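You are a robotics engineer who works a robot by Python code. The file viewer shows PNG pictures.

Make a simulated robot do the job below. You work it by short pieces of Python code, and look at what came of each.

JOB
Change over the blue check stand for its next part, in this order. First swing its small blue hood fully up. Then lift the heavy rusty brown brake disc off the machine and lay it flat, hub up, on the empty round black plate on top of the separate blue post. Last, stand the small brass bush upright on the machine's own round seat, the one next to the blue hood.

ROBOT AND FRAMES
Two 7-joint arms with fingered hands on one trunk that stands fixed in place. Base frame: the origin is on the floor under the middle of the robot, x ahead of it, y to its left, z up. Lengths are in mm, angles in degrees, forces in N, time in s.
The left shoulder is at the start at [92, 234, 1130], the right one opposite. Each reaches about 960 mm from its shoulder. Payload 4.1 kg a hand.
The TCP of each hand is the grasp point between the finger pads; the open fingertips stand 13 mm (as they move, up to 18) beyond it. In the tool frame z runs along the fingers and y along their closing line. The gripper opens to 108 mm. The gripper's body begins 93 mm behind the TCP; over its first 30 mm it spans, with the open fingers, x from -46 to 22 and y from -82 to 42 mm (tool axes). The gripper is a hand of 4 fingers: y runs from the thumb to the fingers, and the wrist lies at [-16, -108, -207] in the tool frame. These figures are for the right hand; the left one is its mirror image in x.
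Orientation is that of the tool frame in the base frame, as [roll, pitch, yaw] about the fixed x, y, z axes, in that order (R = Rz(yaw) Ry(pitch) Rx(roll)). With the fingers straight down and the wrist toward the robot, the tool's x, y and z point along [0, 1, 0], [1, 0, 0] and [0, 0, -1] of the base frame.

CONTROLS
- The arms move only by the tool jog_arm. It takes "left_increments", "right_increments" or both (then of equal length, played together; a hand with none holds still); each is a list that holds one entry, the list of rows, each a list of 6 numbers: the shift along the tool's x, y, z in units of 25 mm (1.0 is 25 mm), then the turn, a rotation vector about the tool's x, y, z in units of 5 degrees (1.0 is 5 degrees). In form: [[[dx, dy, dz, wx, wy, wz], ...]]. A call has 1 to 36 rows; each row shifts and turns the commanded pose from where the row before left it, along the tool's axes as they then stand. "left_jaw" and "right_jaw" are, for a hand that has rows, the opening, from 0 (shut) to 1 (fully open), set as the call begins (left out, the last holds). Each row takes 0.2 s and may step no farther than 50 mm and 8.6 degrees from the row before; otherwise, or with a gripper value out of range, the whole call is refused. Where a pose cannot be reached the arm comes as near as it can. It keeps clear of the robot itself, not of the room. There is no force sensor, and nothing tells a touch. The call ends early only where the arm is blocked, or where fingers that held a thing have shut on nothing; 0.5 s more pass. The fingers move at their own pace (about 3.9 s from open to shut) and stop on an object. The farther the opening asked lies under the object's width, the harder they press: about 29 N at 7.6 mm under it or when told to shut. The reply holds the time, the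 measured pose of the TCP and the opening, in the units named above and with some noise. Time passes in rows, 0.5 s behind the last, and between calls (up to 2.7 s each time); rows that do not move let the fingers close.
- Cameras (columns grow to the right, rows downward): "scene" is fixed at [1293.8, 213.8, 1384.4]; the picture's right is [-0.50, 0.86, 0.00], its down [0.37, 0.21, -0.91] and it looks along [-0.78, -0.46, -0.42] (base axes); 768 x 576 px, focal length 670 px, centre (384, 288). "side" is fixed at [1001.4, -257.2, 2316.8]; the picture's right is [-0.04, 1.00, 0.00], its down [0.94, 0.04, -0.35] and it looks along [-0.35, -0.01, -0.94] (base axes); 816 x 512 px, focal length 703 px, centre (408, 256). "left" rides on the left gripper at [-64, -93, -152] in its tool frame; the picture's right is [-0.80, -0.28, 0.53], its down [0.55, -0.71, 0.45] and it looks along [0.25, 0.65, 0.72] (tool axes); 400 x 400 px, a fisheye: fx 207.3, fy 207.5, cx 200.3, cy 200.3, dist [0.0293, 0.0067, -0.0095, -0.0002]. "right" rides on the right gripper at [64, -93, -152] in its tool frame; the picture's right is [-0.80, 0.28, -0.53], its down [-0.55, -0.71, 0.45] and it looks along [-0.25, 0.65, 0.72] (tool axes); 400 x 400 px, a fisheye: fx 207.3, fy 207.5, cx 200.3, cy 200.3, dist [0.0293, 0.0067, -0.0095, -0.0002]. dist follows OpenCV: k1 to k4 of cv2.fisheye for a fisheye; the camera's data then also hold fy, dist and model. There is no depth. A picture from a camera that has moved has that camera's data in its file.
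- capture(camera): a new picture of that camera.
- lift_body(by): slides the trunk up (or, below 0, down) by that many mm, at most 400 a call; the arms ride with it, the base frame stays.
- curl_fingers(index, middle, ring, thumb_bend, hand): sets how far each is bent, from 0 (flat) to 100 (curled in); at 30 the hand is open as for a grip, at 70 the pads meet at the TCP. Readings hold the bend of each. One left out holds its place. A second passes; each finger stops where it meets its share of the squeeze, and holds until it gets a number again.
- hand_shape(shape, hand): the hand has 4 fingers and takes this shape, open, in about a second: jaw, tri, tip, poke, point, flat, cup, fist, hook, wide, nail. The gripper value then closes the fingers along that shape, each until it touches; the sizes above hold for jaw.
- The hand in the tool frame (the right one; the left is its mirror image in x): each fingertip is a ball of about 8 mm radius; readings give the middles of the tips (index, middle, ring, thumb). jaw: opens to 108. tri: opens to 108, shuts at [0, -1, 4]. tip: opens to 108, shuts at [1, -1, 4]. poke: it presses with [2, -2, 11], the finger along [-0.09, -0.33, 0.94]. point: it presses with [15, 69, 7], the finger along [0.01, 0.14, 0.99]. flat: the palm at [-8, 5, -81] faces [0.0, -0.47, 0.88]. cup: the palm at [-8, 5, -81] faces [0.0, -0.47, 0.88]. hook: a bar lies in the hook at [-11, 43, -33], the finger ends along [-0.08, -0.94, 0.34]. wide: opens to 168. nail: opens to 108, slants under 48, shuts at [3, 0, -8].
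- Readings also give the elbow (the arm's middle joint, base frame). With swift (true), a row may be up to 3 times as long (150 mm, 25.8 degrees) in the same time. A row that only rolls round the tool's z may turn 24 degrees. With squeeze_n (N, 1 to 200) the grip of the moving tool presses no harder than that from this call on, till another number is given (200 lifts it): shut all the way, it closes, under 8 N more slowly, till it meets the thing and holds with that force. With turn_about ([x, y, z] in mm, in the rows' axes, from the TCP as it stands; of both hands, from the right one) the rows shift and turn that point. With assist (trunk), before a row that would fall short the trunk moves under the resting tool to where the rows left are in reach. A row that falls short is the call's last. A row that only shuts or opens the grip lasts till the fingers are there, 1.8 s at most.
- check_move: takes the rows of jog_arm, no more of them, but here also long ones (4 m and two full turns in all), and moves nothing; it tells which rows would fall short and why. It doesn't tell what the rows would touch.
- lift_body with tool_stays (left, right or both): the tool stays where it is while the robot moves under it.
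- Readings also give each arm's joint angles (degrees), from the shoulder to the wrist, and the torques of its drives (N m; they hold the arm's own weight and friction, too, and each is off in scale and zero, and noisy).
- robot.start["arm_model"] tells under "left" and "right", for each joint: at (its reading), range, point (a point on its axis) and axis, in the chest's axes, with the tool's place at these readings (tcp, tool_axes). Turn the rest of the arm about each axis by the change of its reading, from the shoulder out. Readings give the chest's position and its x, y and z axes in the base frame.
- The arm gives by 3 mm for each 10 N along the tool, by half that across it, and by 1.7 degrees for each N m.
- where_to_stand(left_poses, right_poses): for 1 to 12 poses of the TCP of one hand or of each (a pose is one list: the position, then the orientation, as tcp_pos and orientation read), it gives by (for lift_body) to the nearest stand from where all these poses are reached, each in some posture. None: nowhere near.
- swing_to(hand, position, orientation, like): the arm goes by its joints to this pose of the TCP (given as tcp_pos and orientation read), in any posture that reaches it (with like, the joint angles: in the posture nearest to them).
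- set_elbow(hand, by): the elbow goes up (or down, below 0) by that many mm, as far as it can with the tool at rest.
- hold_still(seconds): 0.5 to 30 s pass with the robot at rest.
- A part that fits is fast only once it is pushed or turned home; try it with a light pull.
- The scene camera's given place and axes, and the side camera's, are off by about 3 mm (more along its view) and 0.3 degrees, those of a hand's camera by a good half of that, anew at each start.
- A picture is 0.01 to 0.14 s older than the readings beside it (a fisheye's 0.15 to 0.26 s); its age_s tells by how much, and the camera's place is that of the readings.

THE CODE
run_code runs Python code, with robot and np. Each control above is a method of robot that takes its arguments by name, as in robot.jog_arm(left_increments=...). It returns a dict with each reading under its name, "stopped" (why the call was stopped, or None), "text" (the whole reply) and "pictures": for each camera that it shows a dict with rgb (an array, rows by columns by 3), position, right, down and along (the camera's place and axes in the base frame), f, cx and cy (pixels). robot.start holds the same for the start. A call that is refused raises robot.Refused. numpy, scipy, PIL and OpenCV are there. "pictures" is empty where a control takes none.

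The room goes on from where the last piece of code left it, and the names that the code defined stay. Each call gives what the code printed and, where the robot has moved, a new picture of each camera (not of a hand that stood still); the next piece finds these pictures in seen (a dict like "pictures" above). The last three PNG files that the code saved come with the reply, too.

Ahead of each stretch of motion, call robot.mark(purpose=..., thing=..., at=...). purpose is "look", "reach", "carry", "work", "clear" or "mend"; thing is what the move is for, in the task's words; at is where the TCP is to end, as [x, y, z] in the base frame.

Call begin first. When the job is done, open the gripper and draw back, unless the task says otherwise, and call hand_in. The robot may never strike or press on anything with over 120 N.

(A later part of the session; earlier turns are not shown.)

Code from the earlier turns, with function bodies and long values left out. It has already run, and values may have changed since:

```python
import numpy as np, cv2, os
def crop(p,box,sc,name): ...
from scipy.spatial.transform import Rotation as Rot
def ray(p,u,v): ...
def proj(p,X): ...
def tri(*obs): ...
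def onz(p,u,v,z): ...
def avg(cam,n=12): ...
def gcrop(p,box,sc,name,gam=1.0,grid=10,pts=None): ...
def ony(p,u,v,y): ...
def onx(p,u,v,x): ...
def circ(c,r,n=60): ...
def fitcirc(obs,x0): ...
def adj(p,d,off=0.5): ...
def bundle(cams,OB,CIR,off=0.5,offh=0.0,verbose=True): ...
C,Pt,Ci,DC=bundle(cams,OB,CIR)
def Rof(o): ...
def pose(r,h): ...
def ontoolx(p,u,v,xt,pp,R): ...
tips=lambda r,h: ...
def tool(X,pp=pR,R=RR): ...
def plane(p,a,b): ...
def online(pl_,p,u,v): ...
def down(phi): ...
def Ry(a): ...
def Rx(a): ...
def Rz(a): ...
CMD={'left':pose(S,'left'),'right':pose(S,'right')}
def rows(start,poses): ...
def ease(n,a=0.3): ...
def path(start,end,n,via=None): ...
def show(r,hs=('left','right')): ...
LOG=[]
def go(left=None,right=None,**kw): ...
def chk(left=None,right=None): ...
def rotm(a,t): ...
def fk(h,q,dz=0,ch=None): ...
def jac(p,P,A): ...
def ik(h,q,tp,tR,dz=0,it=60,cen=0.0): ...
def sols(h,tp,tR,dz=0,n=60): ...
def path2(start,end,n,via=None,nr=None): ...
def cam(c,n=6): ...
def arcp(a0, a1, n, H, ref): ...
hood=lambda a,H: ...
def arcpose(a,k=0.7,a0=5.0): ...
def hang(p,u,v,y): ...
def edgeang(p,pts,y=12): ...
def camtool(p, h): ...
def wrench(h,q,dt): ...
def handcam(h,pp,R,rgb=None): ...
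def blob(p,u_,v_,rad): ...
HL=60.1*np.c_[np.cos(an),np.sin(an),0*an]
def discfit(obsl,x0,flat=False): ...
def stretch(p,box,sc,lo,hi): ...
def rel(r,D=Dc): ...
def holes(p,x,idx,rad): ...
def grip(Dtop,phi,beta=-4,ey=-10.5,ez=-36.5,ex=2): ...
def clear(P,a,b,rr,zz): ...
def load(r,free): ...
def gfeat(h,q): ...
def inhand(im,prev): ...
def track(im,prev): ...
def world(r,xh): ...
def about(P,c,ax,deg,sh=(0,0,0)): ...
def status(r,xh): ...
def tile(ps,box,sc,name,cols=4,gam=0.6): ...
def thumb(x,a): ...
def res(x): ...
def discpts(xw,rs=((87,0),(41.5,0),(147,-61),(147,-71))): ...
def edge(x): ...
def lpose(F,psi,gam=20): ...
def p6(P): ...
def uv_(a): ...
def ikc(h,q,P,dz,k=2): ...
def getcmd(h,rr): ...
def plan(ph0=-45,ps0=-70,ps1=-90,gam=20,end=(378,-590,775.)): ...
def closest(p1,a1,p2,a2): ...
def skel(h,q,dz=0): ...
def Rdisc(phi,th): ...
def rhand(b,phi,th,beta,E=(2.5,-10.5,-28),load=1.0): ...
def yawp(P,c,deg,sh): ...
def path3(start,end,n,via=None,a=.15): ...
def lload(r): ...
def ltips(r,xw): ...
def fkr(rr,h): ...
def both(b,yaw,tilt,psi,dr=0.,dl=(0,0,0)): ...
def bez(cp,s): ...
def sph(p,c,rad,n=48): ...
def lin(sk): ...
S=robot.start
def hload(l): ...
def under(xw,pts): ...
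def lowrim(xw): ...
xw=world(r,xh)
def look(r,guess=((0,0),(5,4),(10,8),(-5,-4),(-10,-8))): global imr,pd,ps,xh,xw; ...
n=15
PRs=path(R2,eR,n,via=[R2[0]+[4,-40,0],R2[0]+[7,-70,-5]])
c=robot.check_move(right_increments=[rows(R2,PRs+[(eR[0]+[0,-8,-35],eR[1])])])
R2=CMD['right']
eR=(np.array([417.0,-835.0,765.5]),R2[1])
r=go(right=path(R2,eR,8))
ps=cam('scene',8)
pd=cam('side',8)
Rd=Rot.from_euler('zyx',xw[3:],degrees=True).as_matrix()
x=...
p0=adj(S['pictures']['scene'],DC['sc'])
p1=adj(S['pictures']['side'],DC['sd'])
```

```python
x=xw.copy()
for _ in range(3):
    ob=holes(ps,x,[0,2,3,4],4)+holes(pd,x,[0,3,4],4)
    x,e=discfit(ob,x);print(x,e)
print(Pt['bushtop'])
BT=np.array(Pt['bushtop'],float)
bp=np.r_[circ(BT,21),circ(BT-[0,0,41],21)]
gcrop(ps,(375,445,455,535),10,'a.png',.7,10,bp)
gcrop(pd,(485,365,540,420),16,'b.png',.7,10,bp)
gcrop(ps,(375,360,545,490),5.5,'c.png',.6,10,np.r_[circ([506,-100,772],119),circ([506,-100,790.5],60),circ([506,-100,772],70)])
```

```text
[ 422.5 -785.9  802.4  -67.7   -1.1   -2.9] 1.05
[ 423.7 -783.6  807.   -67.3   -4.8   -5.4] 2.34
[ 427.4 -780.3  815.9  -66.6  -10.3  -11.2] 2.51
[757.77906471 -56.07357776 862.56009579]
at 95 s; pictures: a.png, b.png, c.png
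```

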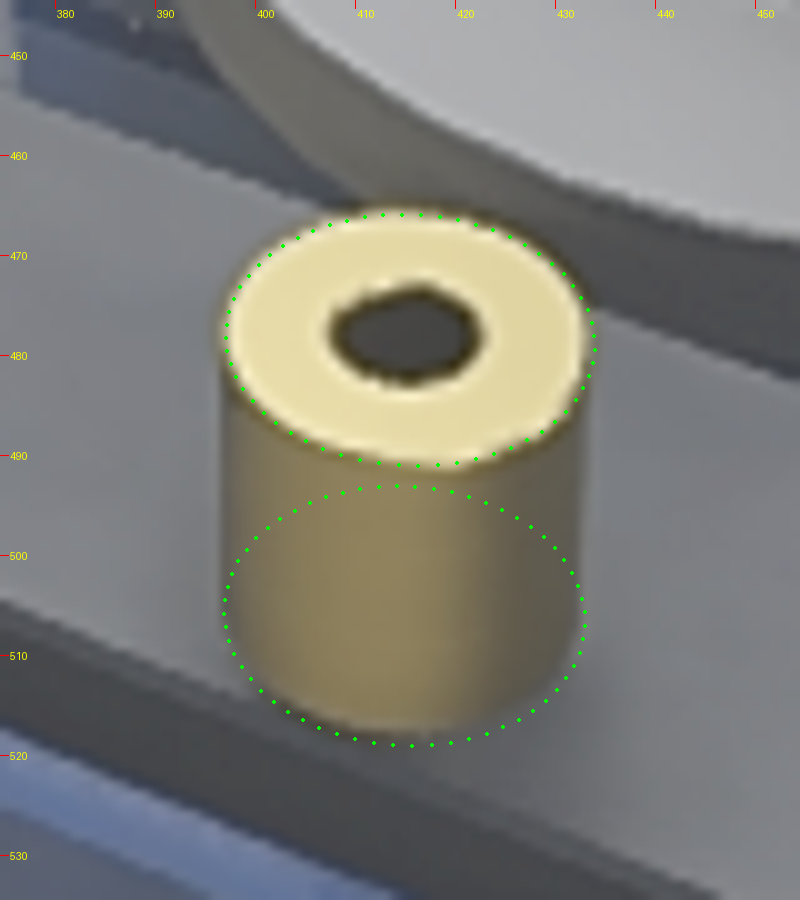

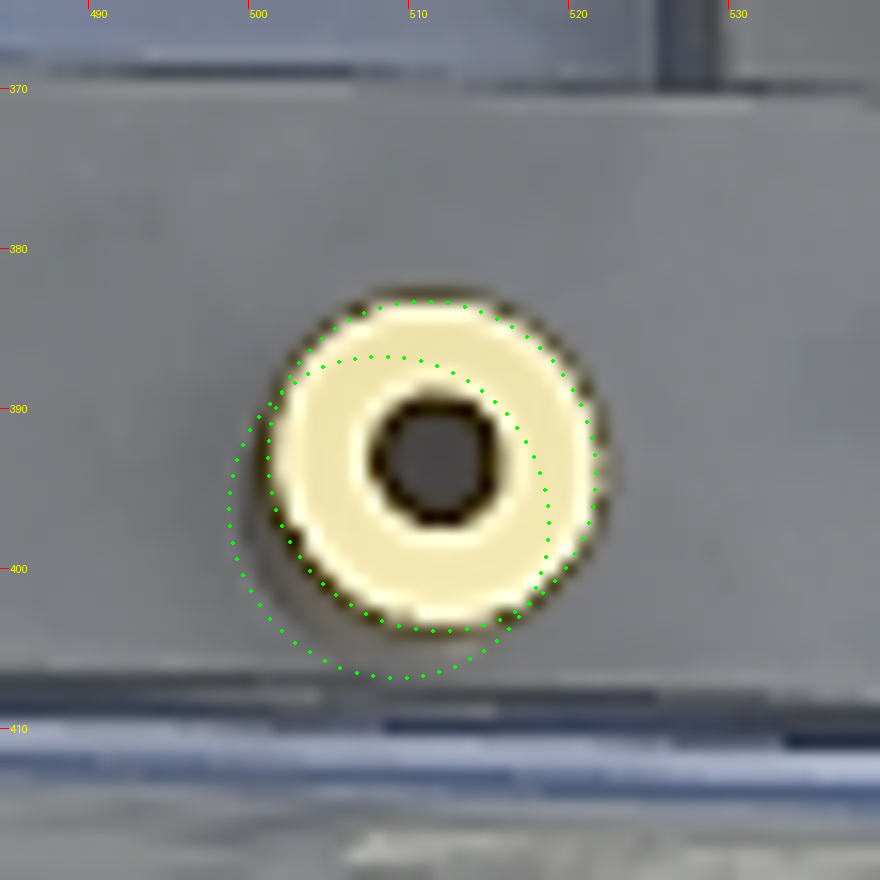

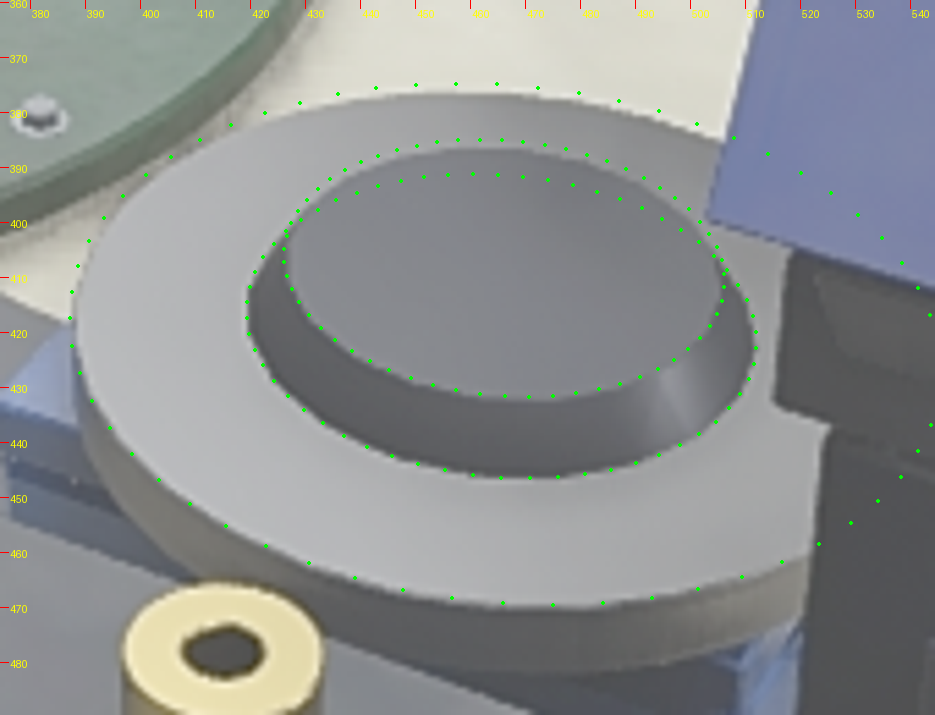

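```python
ob=[(ps,0,np.array([145.9,288.8])),(ps,2,np.array([201.0,277.5])),(ps,3,np.array([199.4,291.6])),(ps,4,np.array([163.9,299.0])),(pd,0,np.array([168.4,253.7])),(pd,3,np.array([216.4,237.3])),(pd,4,np.array([197.2,261.2]))]
print(discfit(ob,xw))
from scipy.spatial.transform import Slerp
def sm(t):t=np.clip(t,0,1);return t*t*(3-2*t)
def toBush(phi,n=27,z=915):
    R2=CMD['right'];p0=R2[0];p1=np.array([BT[0],BT[1],z]);sl=Slerp([0,1],Rot.from_matrix([R2[1],down(phi)]))
    k=3;s=np.r_[np.zeros(k),np.clip(ease(n-k,.22),0,1)];out=[]
    for i in range(n):
        xy=bez([p0[:2],np.array([640,-500.]),p1[:2]],s[i])
        zz=p0[2]+(935-p0[2])*sm((i+1)/8.5)+(z-935)*sm((i+1-(n-7))/7)
        out.append((np.r_[xy,zz],sl(s[i]).as_matrix()))
    return out
n=27
L2=CMD['left']
for endL,via in ((lpose([400,110,800],-75),[[8,170,65],[35,330,50]]),(lpose([395,110,800],-85),[[8,170,60],[30,330,45]])):
    PL=path(L2,endL,n,via=[L2[0]+v for v in np.array(via)])
    c=robot.check_move(left_increments=[rows(L2,PL)]);print(c['text'][:200])
    ql=np.array(r['left_joint angles'])
    for i,l in enumerate(PL):
        ql,e_=ik('left',ql,*l)
        if i%3==2:print(i,(l[0]+l[1]@[10,62,4]).round(),ql.round(),skel('left',ql)[0][2:5].round().tolist(),round(e_,1))
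for phi in (20,30,40):
    PRs=toBush(phi);ext=[(np.r_[BT[:2],854],down(phi)),(np.r_[BT[:2],900],down(phi)),(np.array([506,-100,880.]),down(phi)),(np.array([506,-100,820.]),down(phi))]
    c=robot.check_move(right_increments=[rows(CMD['right'],PRs+ext)]);print(phi,c['text'][:200])
    rw=np.array(rows(CMD['right'],PRs));print(np.linalg.norm(rw[:,:3],axis=1).max()*25,np.linalg.norm(rw[:,3:],axis=1).max()*5)
    qr=np.array(r['right_joint angles'])
    for i,l in enumerate(PRs+ext):
        qr,e_=ik('right',qr,*l)
        if i%6==2 or i>=26:print(i,l[0].round(),qr.round(),skel('right',qr)[0][2:5].round().tolist(),round(e_,1))
print([p[0].round().tolist() for p in PRs[:8]])
```

```text
(array([ 421.7, -787.7,  799.6,  -66.9,   -0.1,   -0.1]), np.float64(0.2))
every row is in reach
left fingertips at the last pose, as now bent (base frame): [[417.0, 115.0, 801.0], [400.0, 111.0, 801.0], [381.0, 109.0, 798.0], [391.0, 153.0, 915.0]]
2 [ 353. -335.  796.] [ 85.  11. -99. 114. 163.  34. 101.] [[494.0, 161.0, 1059.0], [324.0, -98.0, 944.0], [336.0, -79.0, 883.0]] 0.0
5 [ 356. -291.  810.] [  85.   17. -100.  121.  163.   36.  100.] [[499.0, 202.0, 1070.0], [324.0, -55.0, 959.0], [334.0, -35.0, 898.0]] 0.0
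8 [ 363. -219.  826.] [  84.   28. -101.  132.  161.   37.  100.] [[497.0, 274.0, 1084.0], [324.0, 16.0, 975.0], [333.0, 35.0, 913.0]] 0.0
11 [ 372. -143.  834.] [  81.   41. -103.  140.  156.   35.  100.] [[477.0, 362.0, 1092.0], [324.0, 91.0, 983.0], [332.0, 111.0, 922.0]] 0.0
14 [381. -69. 833.] [ 72.  56. -98. 143. 157.  24.  92.] [[420.0, 468.0, 1077.0], [333.0, 164.0, 983.0], [332.0, 183.0, 921.0]] 0.0
17 [389.   1. 825.] [ 61.  70. -90. 144. 154.  12.  90.] [[342.0, 549.0, 1070.0], [336.0, 233.0, 975.0], [332.0, 251.0, 913.0]] 0.0
20 [396.  63. 813.] [ 44.  79. -76. 143. 146.   1.  94.] [[262.0, 599.0, 1060.0], [330.0, 291.0, 963.0], [330.0, 311.0, 901.0]] 0.0
23 [399.  98. 803.] [ 29.  82. -61. 140. 144.  -7.  94.] [[210.0, 619.0, 1047.0], [329.0, 325.0, 953.0], [328.0, 345.0, 891.0]] 0.0
26 [400. 110. 800.] [ 24.  82. -56. 139. 145. -10.  93.] [[194.0, 623.0, 1043.0], [330.0, 337.0, 950.0], [328.0, 356.0, 888.0]] 0.0
every row is in reach
left fingertips at the last pose, as now bent (base frame): [[412.0, 112.0, 800.0], [396.0, 111.0, 800.0], [376.0, 112.0, 798.0], [394.0, 154.0, 914.0]]
2 [ 353. -335.  795.] [ 84.  11. -99. 114. 162.  33. 101.] [[494.0, 162.0, 1059.0], [325.0, -98.0, 944.0], [337.0, -79.0, 883.0]] 0.0
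5 [ 356. -291.  808.] [  84.   17. -100.  121.  162.   34.  101.] [[500.0, 204.0, 1070.0], [327.0, -54.0, 957.0], [339.0, -35.0, 896.0]] 0.0
8 [ 361. -219.  823.] [  83.   29. -101.  131.  159.   33.  100.] [[497.0, 281.0, 1083.0], [332.0, 18.0, 972.0], [342.0, 37.0, 911.0]] 0.0
11 [ 368. -142.  830.] [  81.   42. -102.  138.  153.   28.  101.] [[474.0, 372.0, 1092.0], [337.0, 94.0, 979.0], [347.0, 113.0, 918.0]] 0.0
14 [376. -69. 829.] [  75.   56. -102.  142.  145.   19.  103.] [[424.0, 466.0, 1092.0], [340.0, 167.0, 978.0], [353.0, 187.0, 917.0]] 0.0
17 [384.   2. 822.] [ 62.  70. -92. 143. 133.   4. 108.] [[341.0, 551.0, 1073.0], [340.0, 238.0, 969.0], [359.0, 257.0, 910.0]] 0.0
20 [390.  63. 811.] [ 35.  77. -63. 139. 132. -14. 106.] [[243.0, 603.0, 1031.0], [347.0, 298.0, 959.0], [363.0, 318.0, 899.0]] 0.0
23 [394.  98. 803.] [ 24.  79. -51. 135. 139. -23.  98.] [[205.0, 618.0, 1024.0], [358.0, 334.0, 953.0], [366.0, 353.0, 891.0]] 0.0
26 [395. 110. 800.] [ 22.  79. -49. 133. 141. -26.  96.] [[196.0, 621.0, 1024.0], [362.0, 345.0, 950.0], [366.0, 365.0, 888.0]] 0.0
20 right hand would fall short: row 31 (row 31: the arm would meet the other arm; short by 26.0 mm and 0.0 degrees; the last pose is in reach with the trunk moved by -50.0 mm; with assist the robot looks
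47.88292634855938 5.716492366275667
2 [ 417. -835.  814.] [  80.  101. -120.   73. -110.   48.  -86.] [[150.0, -631.0, 1228.0], [401.0, -756.0, 1053.0], [394.0, -708.0, 1010.0]] 0.0
8 [ 494. -711.  935.] [  96.  108. -109.   91. -115.   64. -101.] [[120.0, -631.0, 1248.0], [441.0, -649.0, 1175.0], [434.0, -601.0, 1133.0]] 0.0
14 [ 614. -473.  935.] [  99.   90. -105.  101. -113.   60. -106.] [[251.0, -594.0, 1261.0], [540.0, -458.0, 1177.0], [509.0, -417.0, 1137.0]] 0.0
20 [ 712. -212.  934.] [  99.   62.  -99.   89. -103.   51. -124.] [[406.0, -476.0, 1255.0], [644.0, -262.0, 1173.0], [601.0, -227.0, 1139.0]] 0.0
26 [758. -56. 915.] [  95.   42.  -93.   70.  -93.   45. -147.] [[473.0, -373.0, 1210.0], [707.0, -150.0, 1144.0], [662.0, -108.0, 1122.0]] 0.0
27 [758. -56. 854.] [  91.   40.  -96.   69.  -97.   41. -144.] [[480.0, -366.0, 1178.0], [708.0, -147.0, 1084.0], [662.0, -108.0, 1061.0]] 0.0
28 [758. -56. 900.] [  94.   42.  -94.   70.  -94.   44. -146.] [[475.0, -371.0, 1203.0], [708.0, -149.0, 1129.0], [662.0, -108.0, 1107.0]] 0.0
29 [ 506. -100.  880.] [ 100.   59.  -99.  127. -123.   56.  -97.] [[423.0, -443.0, 1255.0], [461.0, -142.0, 1126.0], [410.0, -152.0, 1087.0]] 0.0
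30 [ 506. -100.  820.] [  94.   56. -101.  126. -133.   56.  -92.] [[443.0, -434.0, 1209.0], [459.0, -136.0, 1066.0], [410.0, -152.0, 1027.0]] 0.0
30 right hand would fall short: row 31 (row 31: the arm would meet the other arm; short by 8.0 mm and 0.0 degrees; the last pose is in reach with the trunk moved by -50.0 mm; with assist the robot looks 
47.882926348559366 6.249362037492413
2 [ 417. -835.  814.] [  80.  101. -120.   73. -110.   48.  -86.] [[150.0, -631.0, 1228.0], [401.0, -756.0, 1053.0], [394.0, -708.0, 1010.0]] 0.0
8 [ 494. -711.  935.] [  96.  108. -109.   91. -115.   63. -103.] [[116.0, -631.0, 1248.0], [437.0, -651.0, 1175.0], [431.0, -602.0, 1133.0]] 0.0
14 [ 614. -473.  935.] [  98.   91. -105.  101. -112.   56. -111.] [[243.0, -598.0, 1260.0], [535.0, -468.0, 1176.0], [505.0, -426.0, 1137.0]] 0.0
20 [ 712. -212.  934.] [  98.   63.  -99.   88.  -98.   45. -136.] [[400.0, -485.0, 1250.0], [647.0, -283.0, 1168.0], [604.0, -242.0, 1140.0]] 0.0
26 [758. -56. 915.] [  93.   43.  -92.   68.  -84.   43. -164.] [[471.0, -383.0, 1197.0], [716.0, -171.0, 1133.0], [672.0, -124.0, 1122.0]] 0.0
27 [758. -56. 854.] [  89.   41.  -94.   67.  -87.   38. -163.] [[477.0, -378.0, 1165.0], [717.0, -170.0, 1073.0], [672.0, -124.0, 1061.0]] 0.0
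28 [758. -56. 900.] [  92.   43.  -93.   68.  -85.   41. -164.] [[473.0, -382.0, 1190.0], [716.0, -171.0, 1118.0], [672.0, -124.0, 1107.0]] 0.0
29 [ 506. -100.  880.] [ 100.   62. -100.  125. -121.   47. -110.] [[413.0, -461.0, 1253.0], [474.0, -163.0, 1124.0], [420.0, -168.0, 1087.0]] 0.0
30 [ 506. -100.  820.] [  93.   58. -101.  124. -131.   48. -104.] [[433.0, -452.0, 1207.0], [472.0, -157.0, 1065.0], [420.0, -168.0, 1027.0]] 0.0
40 right hand would fall short: row 25, 26, 27, 28, 29 (row 25: joint 7 at its end (1 is at the shoulder); short by 23.0 mm and 3.0 degrees; another posture of the arm reaches the last pose; with assist 
47.88292634855937 6.782322584943897
2 [ 417. -835.  814.] [  80.  101. -120.   73. -110.   48.  -86.] [[150.0, -631.0, 1228.0], [401.0, -756.0, 1053.0], [394.0, -708.0, 1010.0]] 0.0
8 [ 494. -711.  935.] [  96.  109. -109.   92. -115.   62. -105.] [[113.0, -631.0, 1247.0], [434.0, -653.0, 1175.0], [428.0, -604.0, 1132.0]] 0.0
14 [ 614. -473.  935.] [  98.   92. -105.  101. -110.   52. -118.] [[236.0, -601.0, 1259.0], [531.0, -479.0, 1175.0], [501.0, -435.0, 1137.0]] 0.0
20 [ 712. -212.  934.] [  96.   64.  -99.   86.  -91.   41. -150.] [[395.0, -494.0, 1244.0], [651.0, -303.0, 1160.0], [610.0, -257.0, 1140.0]] 0.0
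26 [758. -56. 915.] [  93.   46.  -93.   71.  -85.   40. -167.] [[463.0, -401.0, 1202.0], [710.0, -192.0, 1134.0], [666.0, -145.0, 1122.0]] 35.0
27 [758. -56. 854.] [  89.   43.  -95.   69.  -87.   34. -167.] [[471.0, -392.0, 1172.0], [712.0, -187.0, 1075.0], [668.0, -141.0, 1062.0]] 25.9
28 [758. -56. 900.] [  93.   46.  -95.   71.  -84.   37. -167.] [[465.0, -397.0, 1200.0], [710.0, -190.0, 1120.0], [666.0, -143.0, 1107.0]] 34.9
29 [ 506. -100.  880.] [  99.   64. -102.  122. -114.   39. -126.] [[405.0, -474.0, 1252.0], [490.0, -184.0, 1119.0], [433.0, -182.0, 1087.0]] 0.0
30 [ 506. -100.  820.] [  92.   60. -102.  121. -126.   39. -119.] [[424.0, -466.0, 1207.0], [489.0, -177.0, 1061.0], [433.0, -182.0, 1027.0]] 0.0
[[417.0, -835.0, 772.0], [417.0, -835.0, 789.0], [417.0, -835.0, 814.0], [419.0, -832.0, 843.0], [426.0, -821.0, 872.0], [437.0, -804.0, 900.0], [452.0, -780.0, 921.0], [472.0, -749.0, 933.0]]
at 95 s; pictures: scene, side
```

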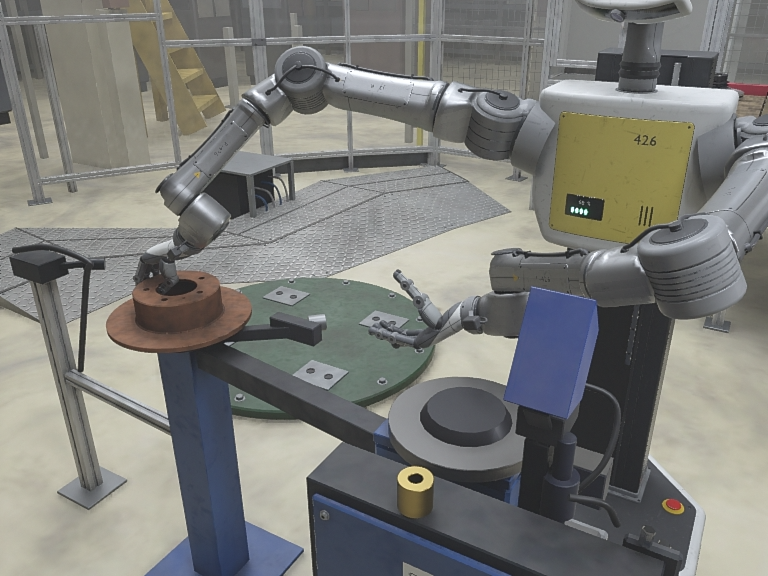

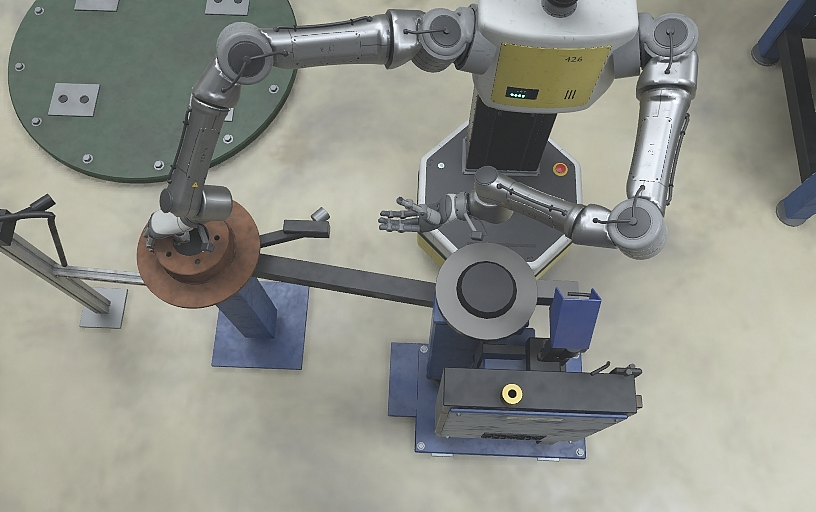

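```python
n=28
PL=path(L2,lpose([395,110,800],-83),22,via=[L2[0]+[8,170,62],L2[0]+[30,330,45]]);PL=PL+[PL[-1]]*(n-22)
PRs=toBush(28,n,z=905)
c=robot.check_move(left_increments=[rows(L2,PL)],right_increments=[rows(CMD['right'],PRs)]);print(c['text'][:200])
if c['text'].startswith('every'):
    robot.mark(purpose='clear',thing='brake disc',at=[float(v) for v in CMD['right'][0]])
    r=robot.curl_fingers(index=30,middle=30,ring=30,thumb_bend=42,hand='right');LOG.append(r);show(r,['right'])
    t=tips(r,'right');rad=np.hypot(*(t[:,:2]-[419.5,-789]).T);print(t.round(),rad.round(1))
    if rad[3]<27 and rad[:3].min()>99:
        robot.mark(purpose='reach',thing='brass bush',at=[float(v) for v in PRs[-1][0]])
        r=go(left=PL,right=PRs,right_jaw=0.8)
        ps=cam('scene',6); pd=cam('side',6);imr=cam('right',6)
        gcrop(imr,(100,120,300,320),5,'a.png',.7,20,np.r_[bp,tips(r,'right')])
        gcrop(ps,(330,300,620,550),3.4,'b.png',.8,20,np.r_[bp,tips(r,'right')])
```

```text
every row is in reach
left fingertips at the last pose, as now bent (base frame): [[413.0, 112.0, 801.0], [396.0, 110.0, 801.0], [377.0, 112.0, 798.0], [393.0, 154.0, 915.0]]
right fingertips at the l
t 95.9 stopped None chest [3.8, -3.9, 1113.0]
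right {'tcp_pos': [420.8, -837.1, 766.4], 'orientation': [174.6, -0.1, 3.1], 'gripper_width': 85.2, 'shape': 'fingers', 'bend': [36.0, 30.0, 30.0, 41.0], 'fingertips': [[14.3, 51.5, 5.6], [-8.7, 58.7, 9.4], [-30.6, 59.4, 2.5], [-5.5, -46.8, 2.3]], 'joint angles': [74.5, 96.5, -121.4, 70.4, -110.7, 42.6, -80.3], 'joint torques': [9.89, 7.43, 3.44, -1.97, 0.39, 0.57, 0.05], 'elbow': [179.6, -598.4, 1197.2]}
[[ 438. -888.  766.]
 [ 415. -897.  763.]
 [ 393. -898.  769.]
 [ 413. -791.  760.]] [100.7 107.9 112.1   7. ]
t 102.7 stopped None chest [4.0, 1.0, 1113.9]
left {'tcp_pos': [402.6, 136.8, 856.6], 'orientation': [-70.1, 0.0, -173.0], 'gripper_width': 104.4, 'shape': 'jaw', 'bend': [30.0, 30.0, 30.0, 32.0], 'fingertips': [[-8.2, 61.5, 3.9], [9.1, 60.2, 3.7], [27.9, 61.9, -0.3], [7.2, -61.0, 1.9]], 'joint angles': [20.1, 79.6, -48.4, 135.4, 139.4, -22.3, 96.8], 'joint torques': [8.3, 12.96, 5.57, 3.46, 0.18, 0.28, -0.2], 'elbow': [165.1, 604.5, 1041.6]}
right {'tcp_pos': [758.0, -55.9, 902.9], 'orientation': [179.9, 0.2, 117.7], 'gripper_width': 83.4, 'shape': 'jaw', 'bend': [38.0, 38.0, 38.0, 40.0], 'fingertips': [[8.7, 51.3, 4.4], [-9.2, 50.7, 4.6], [-27.8, 52.0, -0.1], [-5.7, -50.8, 2.5]], 'joint angles': [92.5, 43.2, -92.7, 69.8, -88.1, 42.0, -158.5], 'joint torques': [29.36, 6.79, 9.19, -2.68, 0.63, -0.5, 0.15], 'elbow': [448.6, -359.6, 1190.3]}
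at 103 s; pictures: scene, right, left, side, a.png, b.png
```

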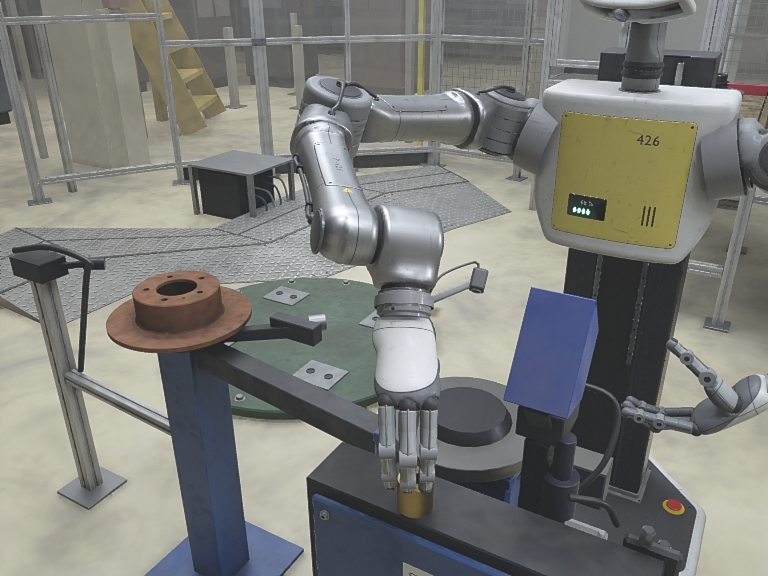

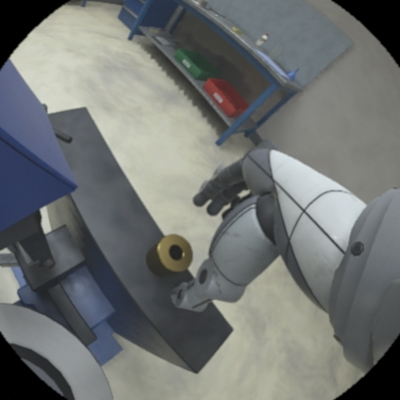

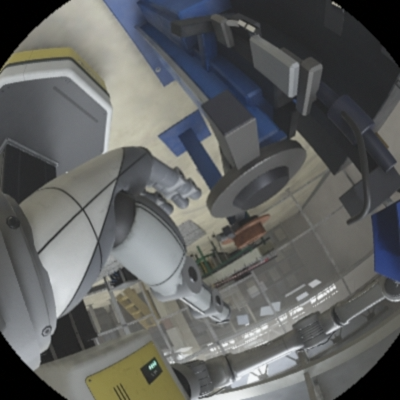

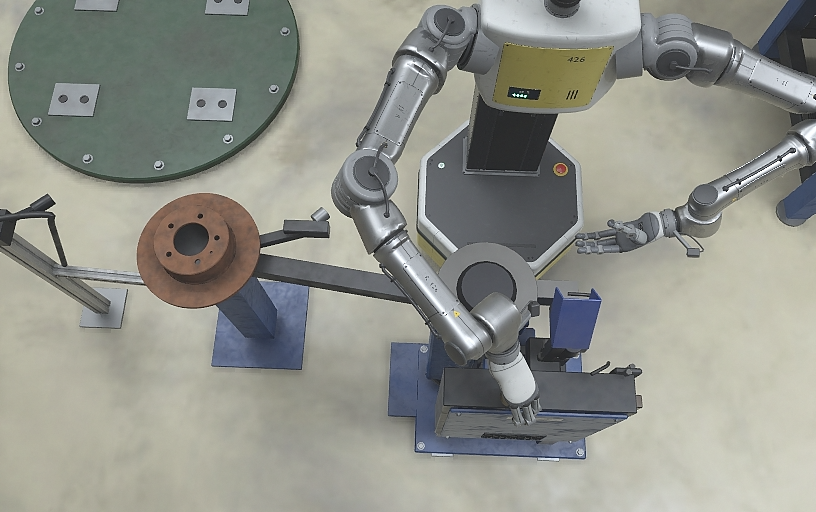

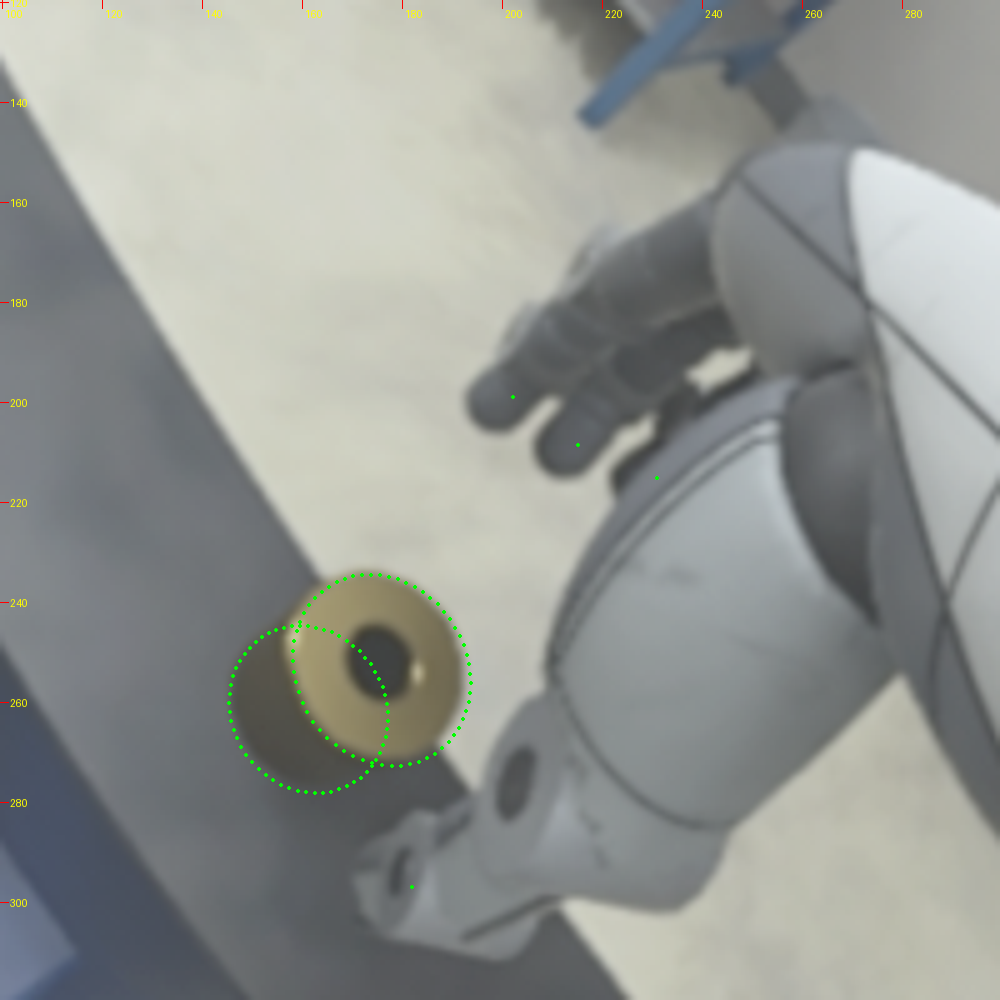

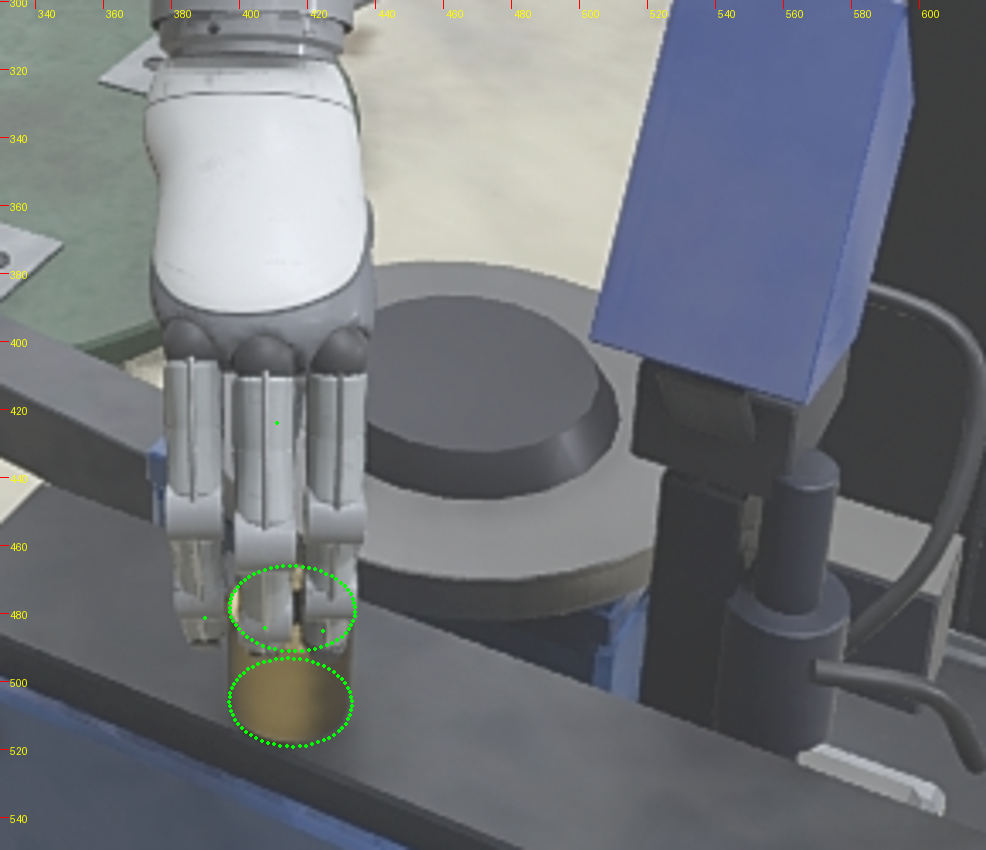

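```python
G=(np.array([757.5,-55.5,853.]),down(28))
robot.mark(purpose='reach',thing='brass bush',at=[float(v) for v in G[0]])
r=go(right=path(CMD['right'],G,5),right_jaw=0.54)
r=go(right=[G,G],right_jaw=0.27,squeeze_n=20)
ps=cam('scene',6); pd=cam('side',6);imr=cam('right',6);rG=r;imG=imr
gcrop(imr,(120,140,280,300),6,'a.png',.7,20,np.r_[bp,tips(r,'right')])
gcrop(ps,(355,430,475,550),8,'b.png',.7,20,np.r_[bp,tips(r,'right')])
```

```text
t 104.2 stopped None chest [4.0, 1.1, 1113.9]
right {'tcp_pos': [758.6, -54.8, 853.4], 'orientation': [179.9, 0.2, 117.7], 'gripper_width': 57.7, 'shape': 'jaw', 'bend': [49.0, 48.0, 49.0, 48.0], 'fingertips': [[9.1, 37.0, 4.0], [-9.5, 36.9, 3.8], [-26.9, 37.5, -0.4], [-3.6, -36.8, 3.3]], 'joint angles': [88.9, 41.0, -93.9, 68.4, -91.1, 38.3, -157.1], 'joint torques': [29.49, 7.97, 8.4, -1.96, 0.48, -0.59, 0.18], 'elbow': [455.3, -355.9, 1165.8]}
t 105.7 stopped None chest [4.2, 1.1, 1113.9]
right {'tcp_pos': [758.7, -54.9, 853.0], 'orientation': [179.8, 0.2, 117.7], 'gripper_width': 34.4, 'shape': 'jaw', 'bend': [57.0, 56.0, 61.0, 57.0], 'fingertips': [[9.1, 25.3, 3.4], [-10.5, 25.2, 4.0], [-26.3, 20.8, -0.2], [-1.2, -24.4, 2.2]], 'joint angles': [88.9, 41.0, -93.9, 68.5, -91.2, 38.3, -157.0], 'joint torques': [29.94, 7.5, 9.0, -1.75, 0.64, -0.43, 0.19], 'elbow': [455.3, -355.9, 1165.8]}
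at 106 s; pictures: scene, right, side, a.png, b.png
```

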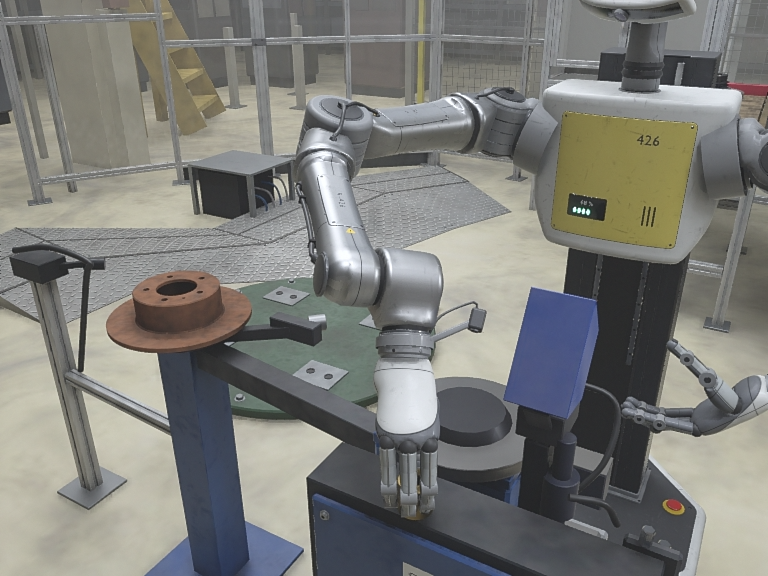

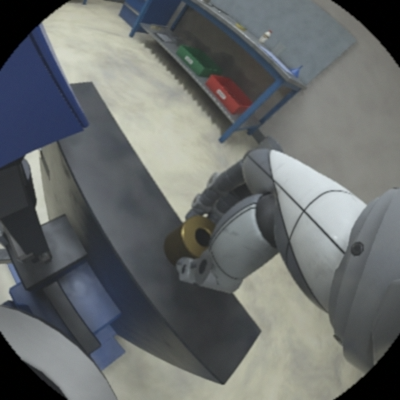

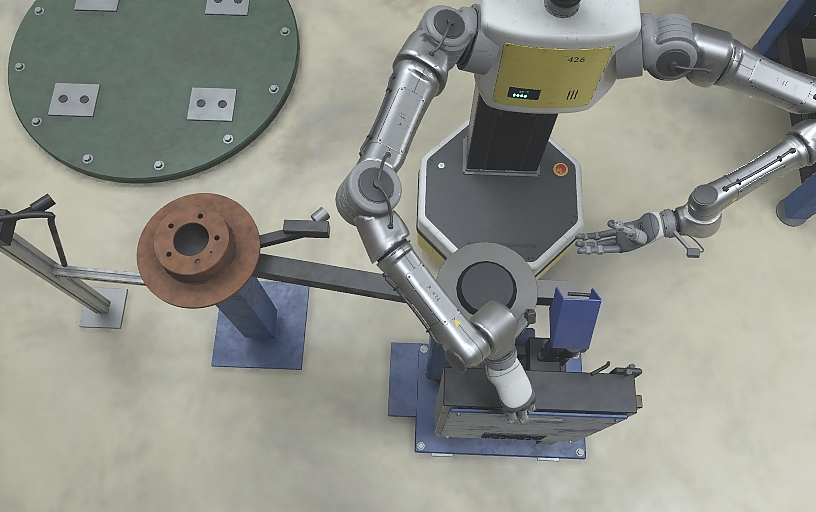

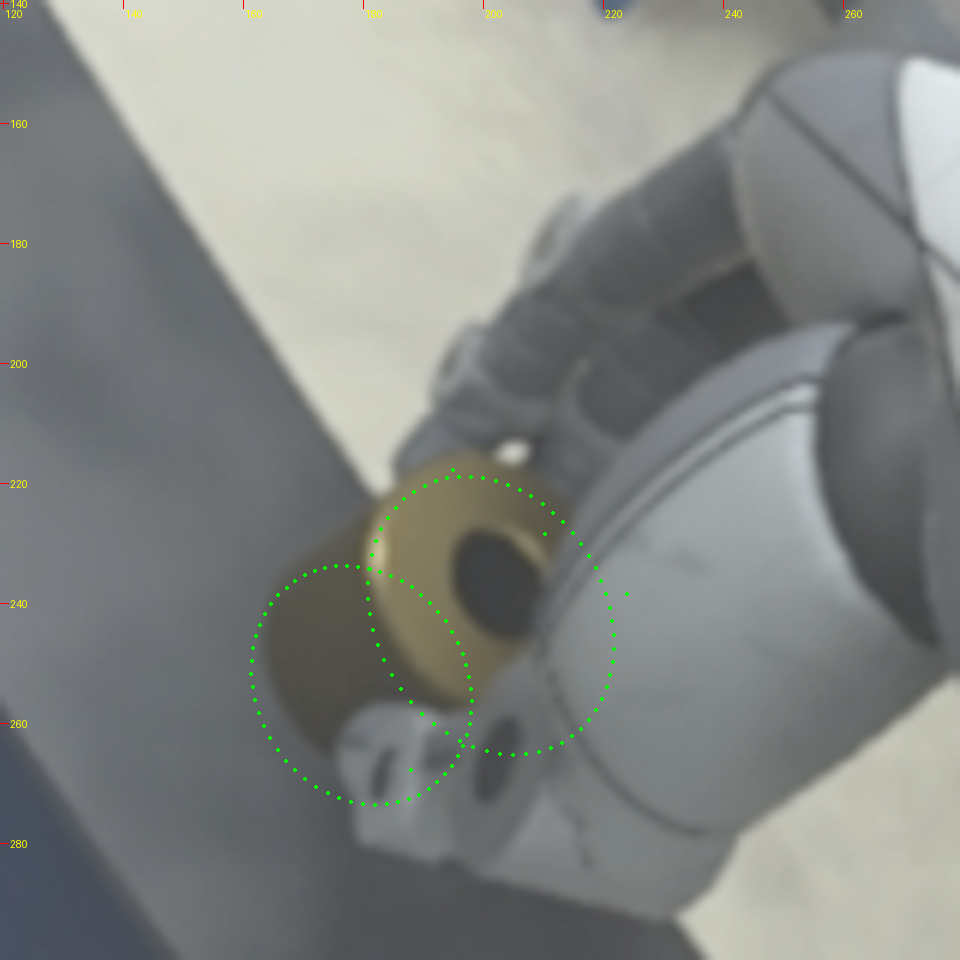

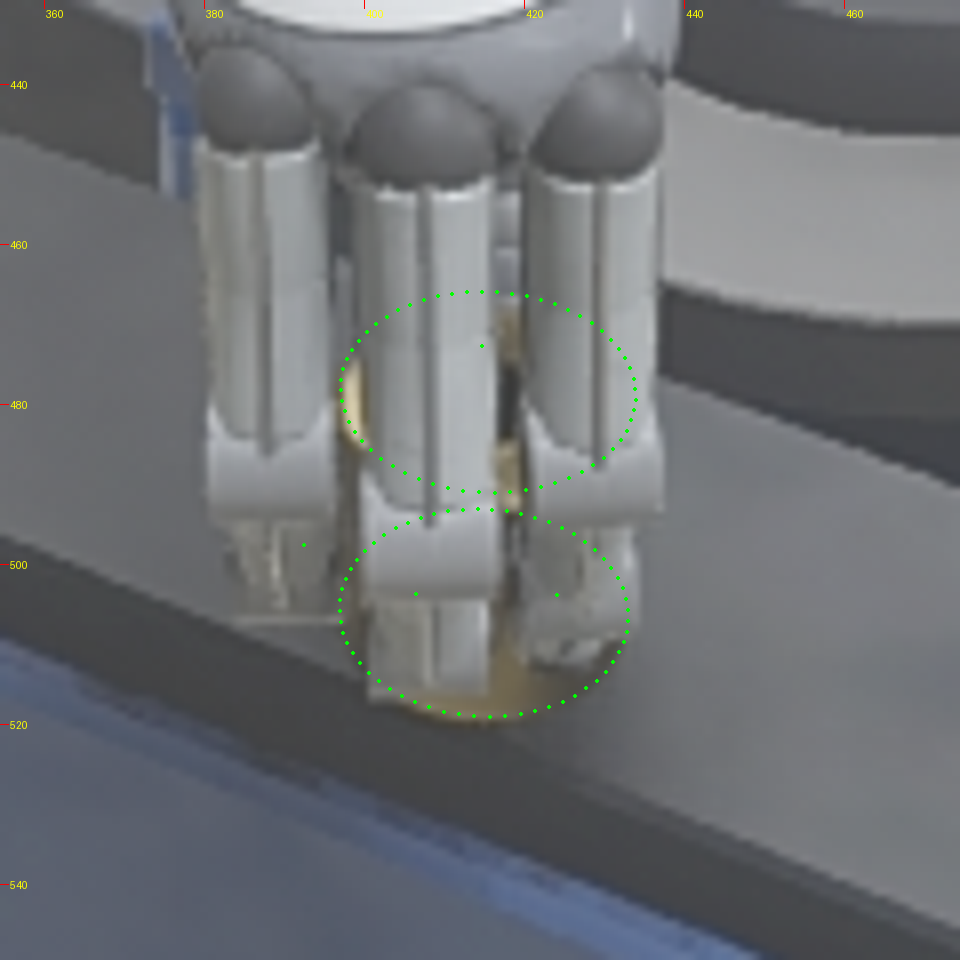

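```python
from scipy.ndimage import map_coordinates, gaussian_filter
from scipy.optimize import least_squares
def edgepts(p,c,rad,angs,w=3.5,ch=None,sign=0):
    im=p['rgb'].astype(float);g=im.mean(2) if ch is None else im@np.array(ch,float);g=gaussian_filter(g,.5);out=[]
    for a in angs:
        u=proj(p,np.array(c)+uv_(a)*rad)[0];t=proj(p,np.array(c)+uv_(a+1)*rad)[0]-u;nn=np.array([t[1],-t[0]])/np.linalg.norm(t)
        if nn@(u-proj(p,np.array(c,float))[0])<0:nn=-nn
        s=np.arange(-w,w,.1);v=map_coordinates(g,[u[1]+s*nn[1],u[0]+s*nn[0]],order=3);d=np.gradient(v)
        d=np.abs(d) if sign==0 else sign*d;k=np.argmax(d)
        if 2<k<len(s)-3 and d[k]>.25:out.append(u+s[k]*nn)
    return np.array(out)
def cres(p,E,c,rad,n=(0,0)):
    Rn=Rot.from_rotvec([n[0],n[1],0]).as_matrix();U=proj(p,circ([0,0,0],rad,1440)@Rn.T+c)
    j=np.linalg.norm(E[:,None]-U[None],axis=2).argmin(1);T=U[(j+1)%len(U)]-U[j-1];T/=np.linalg.norm(T,axis=1)[:,None]+1e-12
    d=E-U[j];return d[:,0]*T[:,1]-d[:,1]*T[:,0]
c0=[507,-99.5,790.5]
Es=np.r_[edgepts(ps,c0,59,range(10,75,4),sign=-1),edgepts(ps,c0,59,range(135,235,4),sign=1)]
Ed=edgepts(pd,c0,59,range(120,320,4),w=2.2,sign=-1)
f=least_squares(lambda x:np.r_[cres(ps,Es,x[:3],x[3]),cres(pd,Ed,x[:3],x[3])],c0+[59],loss='soft_l1',f_scale=.3,diff_step=1e-4);print(len(Es),len(Ed),f.x.round(1),np.abs(f.fun).mean().round(2))
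ST=f.x.copy()
gcrop(pd,(430,230,550,345),8,'c.png',.6,20,circ(ST[:3],ST[3]))
# bush in the hand camera: points read from the 6x crop
px=lambda L:np.array(L,float)/6+[120,140]-.5
top=px([(455,450),(420,462),(392,488),(372,525),(368,565),(378,612),(398,655),(425,688),(452,705),(500,455),(540,475),(572,503)])
bot=px([(283,590),(268,625),(266,660),(276,700),(296,738),(322,764)])
hole=px([(483,528),(458,545),(453,580),(468,615),(505,640),(535,570),(512,540)])
def bres(x):
    n=np.radians(x[3:5]);ax=Rot.from_rotvec([*n,0]).apply([0,0,1.])
    return np.r_[cres(imG,top,x[:3],x[5],n),cres(imG,bot,x[:3]-ax*x[6],x[5],n),cres(imG,hole,x[:3],x[7],n),(x[2]-862.6)*2,(x[6]-40)*.7]
f=least_squares(bres,[759,-55,862.6,.1,.1,20,40,8],diff_step=None,x_scale=1);print(f.x.round(1),np.abs(f.fun).mean().round(2));BH=f.x.copy()
```

```text
41 50 [505.7 -99.6 788.3  58.8] 0.15
[761.  -53.1 862.6  -2.9  -0.9  21.3  39.9   8.2] 0.25
at 106 s; pictures: c.png
```

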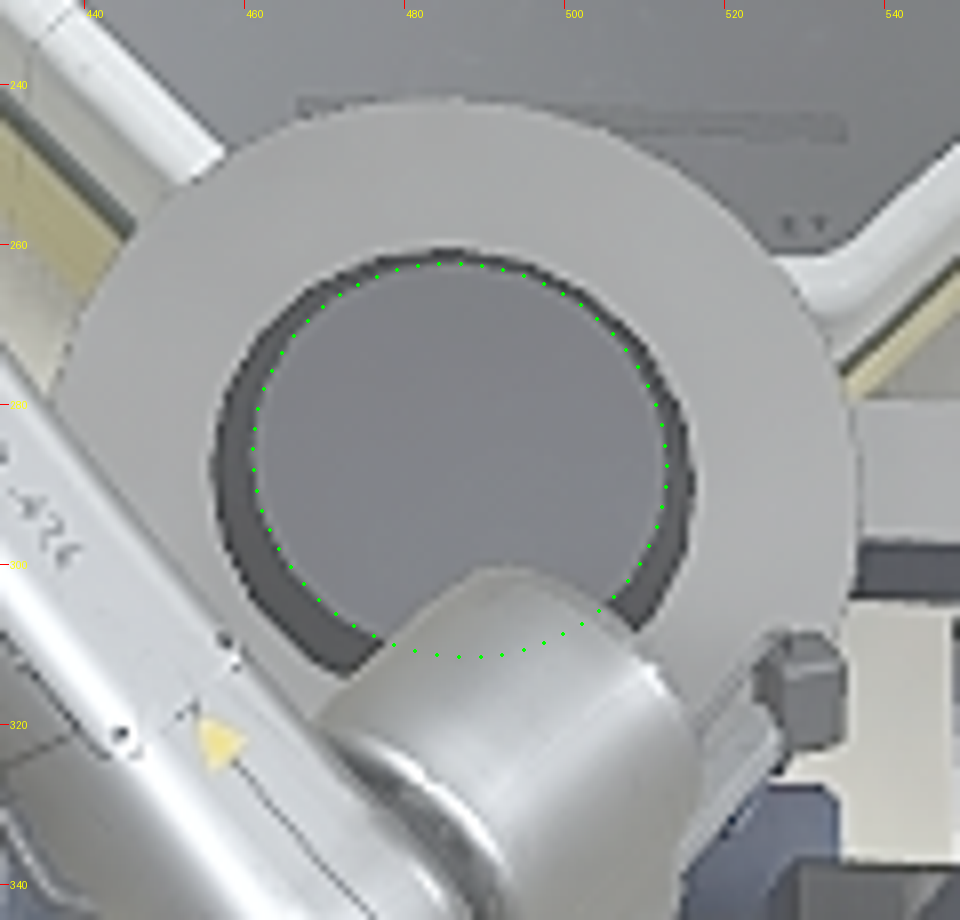

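```python
p0=CMD['right'][0];p1=np.array([504.0,-100.8,818.0])
zs=[857,866,877,886,890,890,888,884,877,867,855,843,833,826,821.5,819,818]
s=np.r_[0,np.clip(ease(12,.4),0,1),1,1,1,1]
PRs=[(np.r_[p0[:2]+(p1-p0)[:2]*a,z],down(28-6*a)) for a,z in zip(s,zs)]
c=robot.check_move(right_increments=[rows(CMD['right'],PRs)]);print(c['text'][:100])
if c['text'].startswith('every'):
    robot.mark(purpose='carry',thing='brass bush',at=[float(v) for v in p1])
    r=go(right=PRs)
    ps=cam('scene',6); pd=cam('side',6);imr=cam('right',6);print(hload(r),hload(rG))
    bq=np.r_[circ(ST[:3],20.5),circ(ST[:3]+[0,0,40],20.5),circ(ST[:3],ST[3])]
    gcrop(imr,(100,150,280,330),5.4,'a.png',.7,20,bq)
    gcrop(ps,(405,335,525,455),8,'b.png',.7,20,bq)
```

```text
every row is in reach
right fingertips at the last pose, as now bent (base frame): [[524.0, -83.0, 8
t 109.6 stopped None chest [3.0, 0.5, 1113.1]
right {'tcp_pos': [503.9, -101.0, 818.6], 'orientation': [-179.8, -0.1, 112.2], 'gripper_width': 34.2, 'shape': 'jaw', 'bend': [57.0, 56.0, 61.0, 57.0], 'fingertips': [[9.1, 25.3, 3.4], [-8.9, 26.2, 5.2], [-26.3, 20.8, -0.2], [-1.2, -24.4, 2.2]], 'joint angles': [90.3, 56.9, -97.4, 126.1, -133.6, 56.3, -95.7], 'joint torques': [20.97, 5.63, 6.87, 0.0, 0.12, 0.17, 0.11], 'elbow': [404.5, -444.1, 1198.2]}
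[ 0.4 -1.3 -0.1  0.3] [ 1.8 -0.7  3.   0.6]
at 110 s; pictures: scene, right, side, a.png, b.png
```

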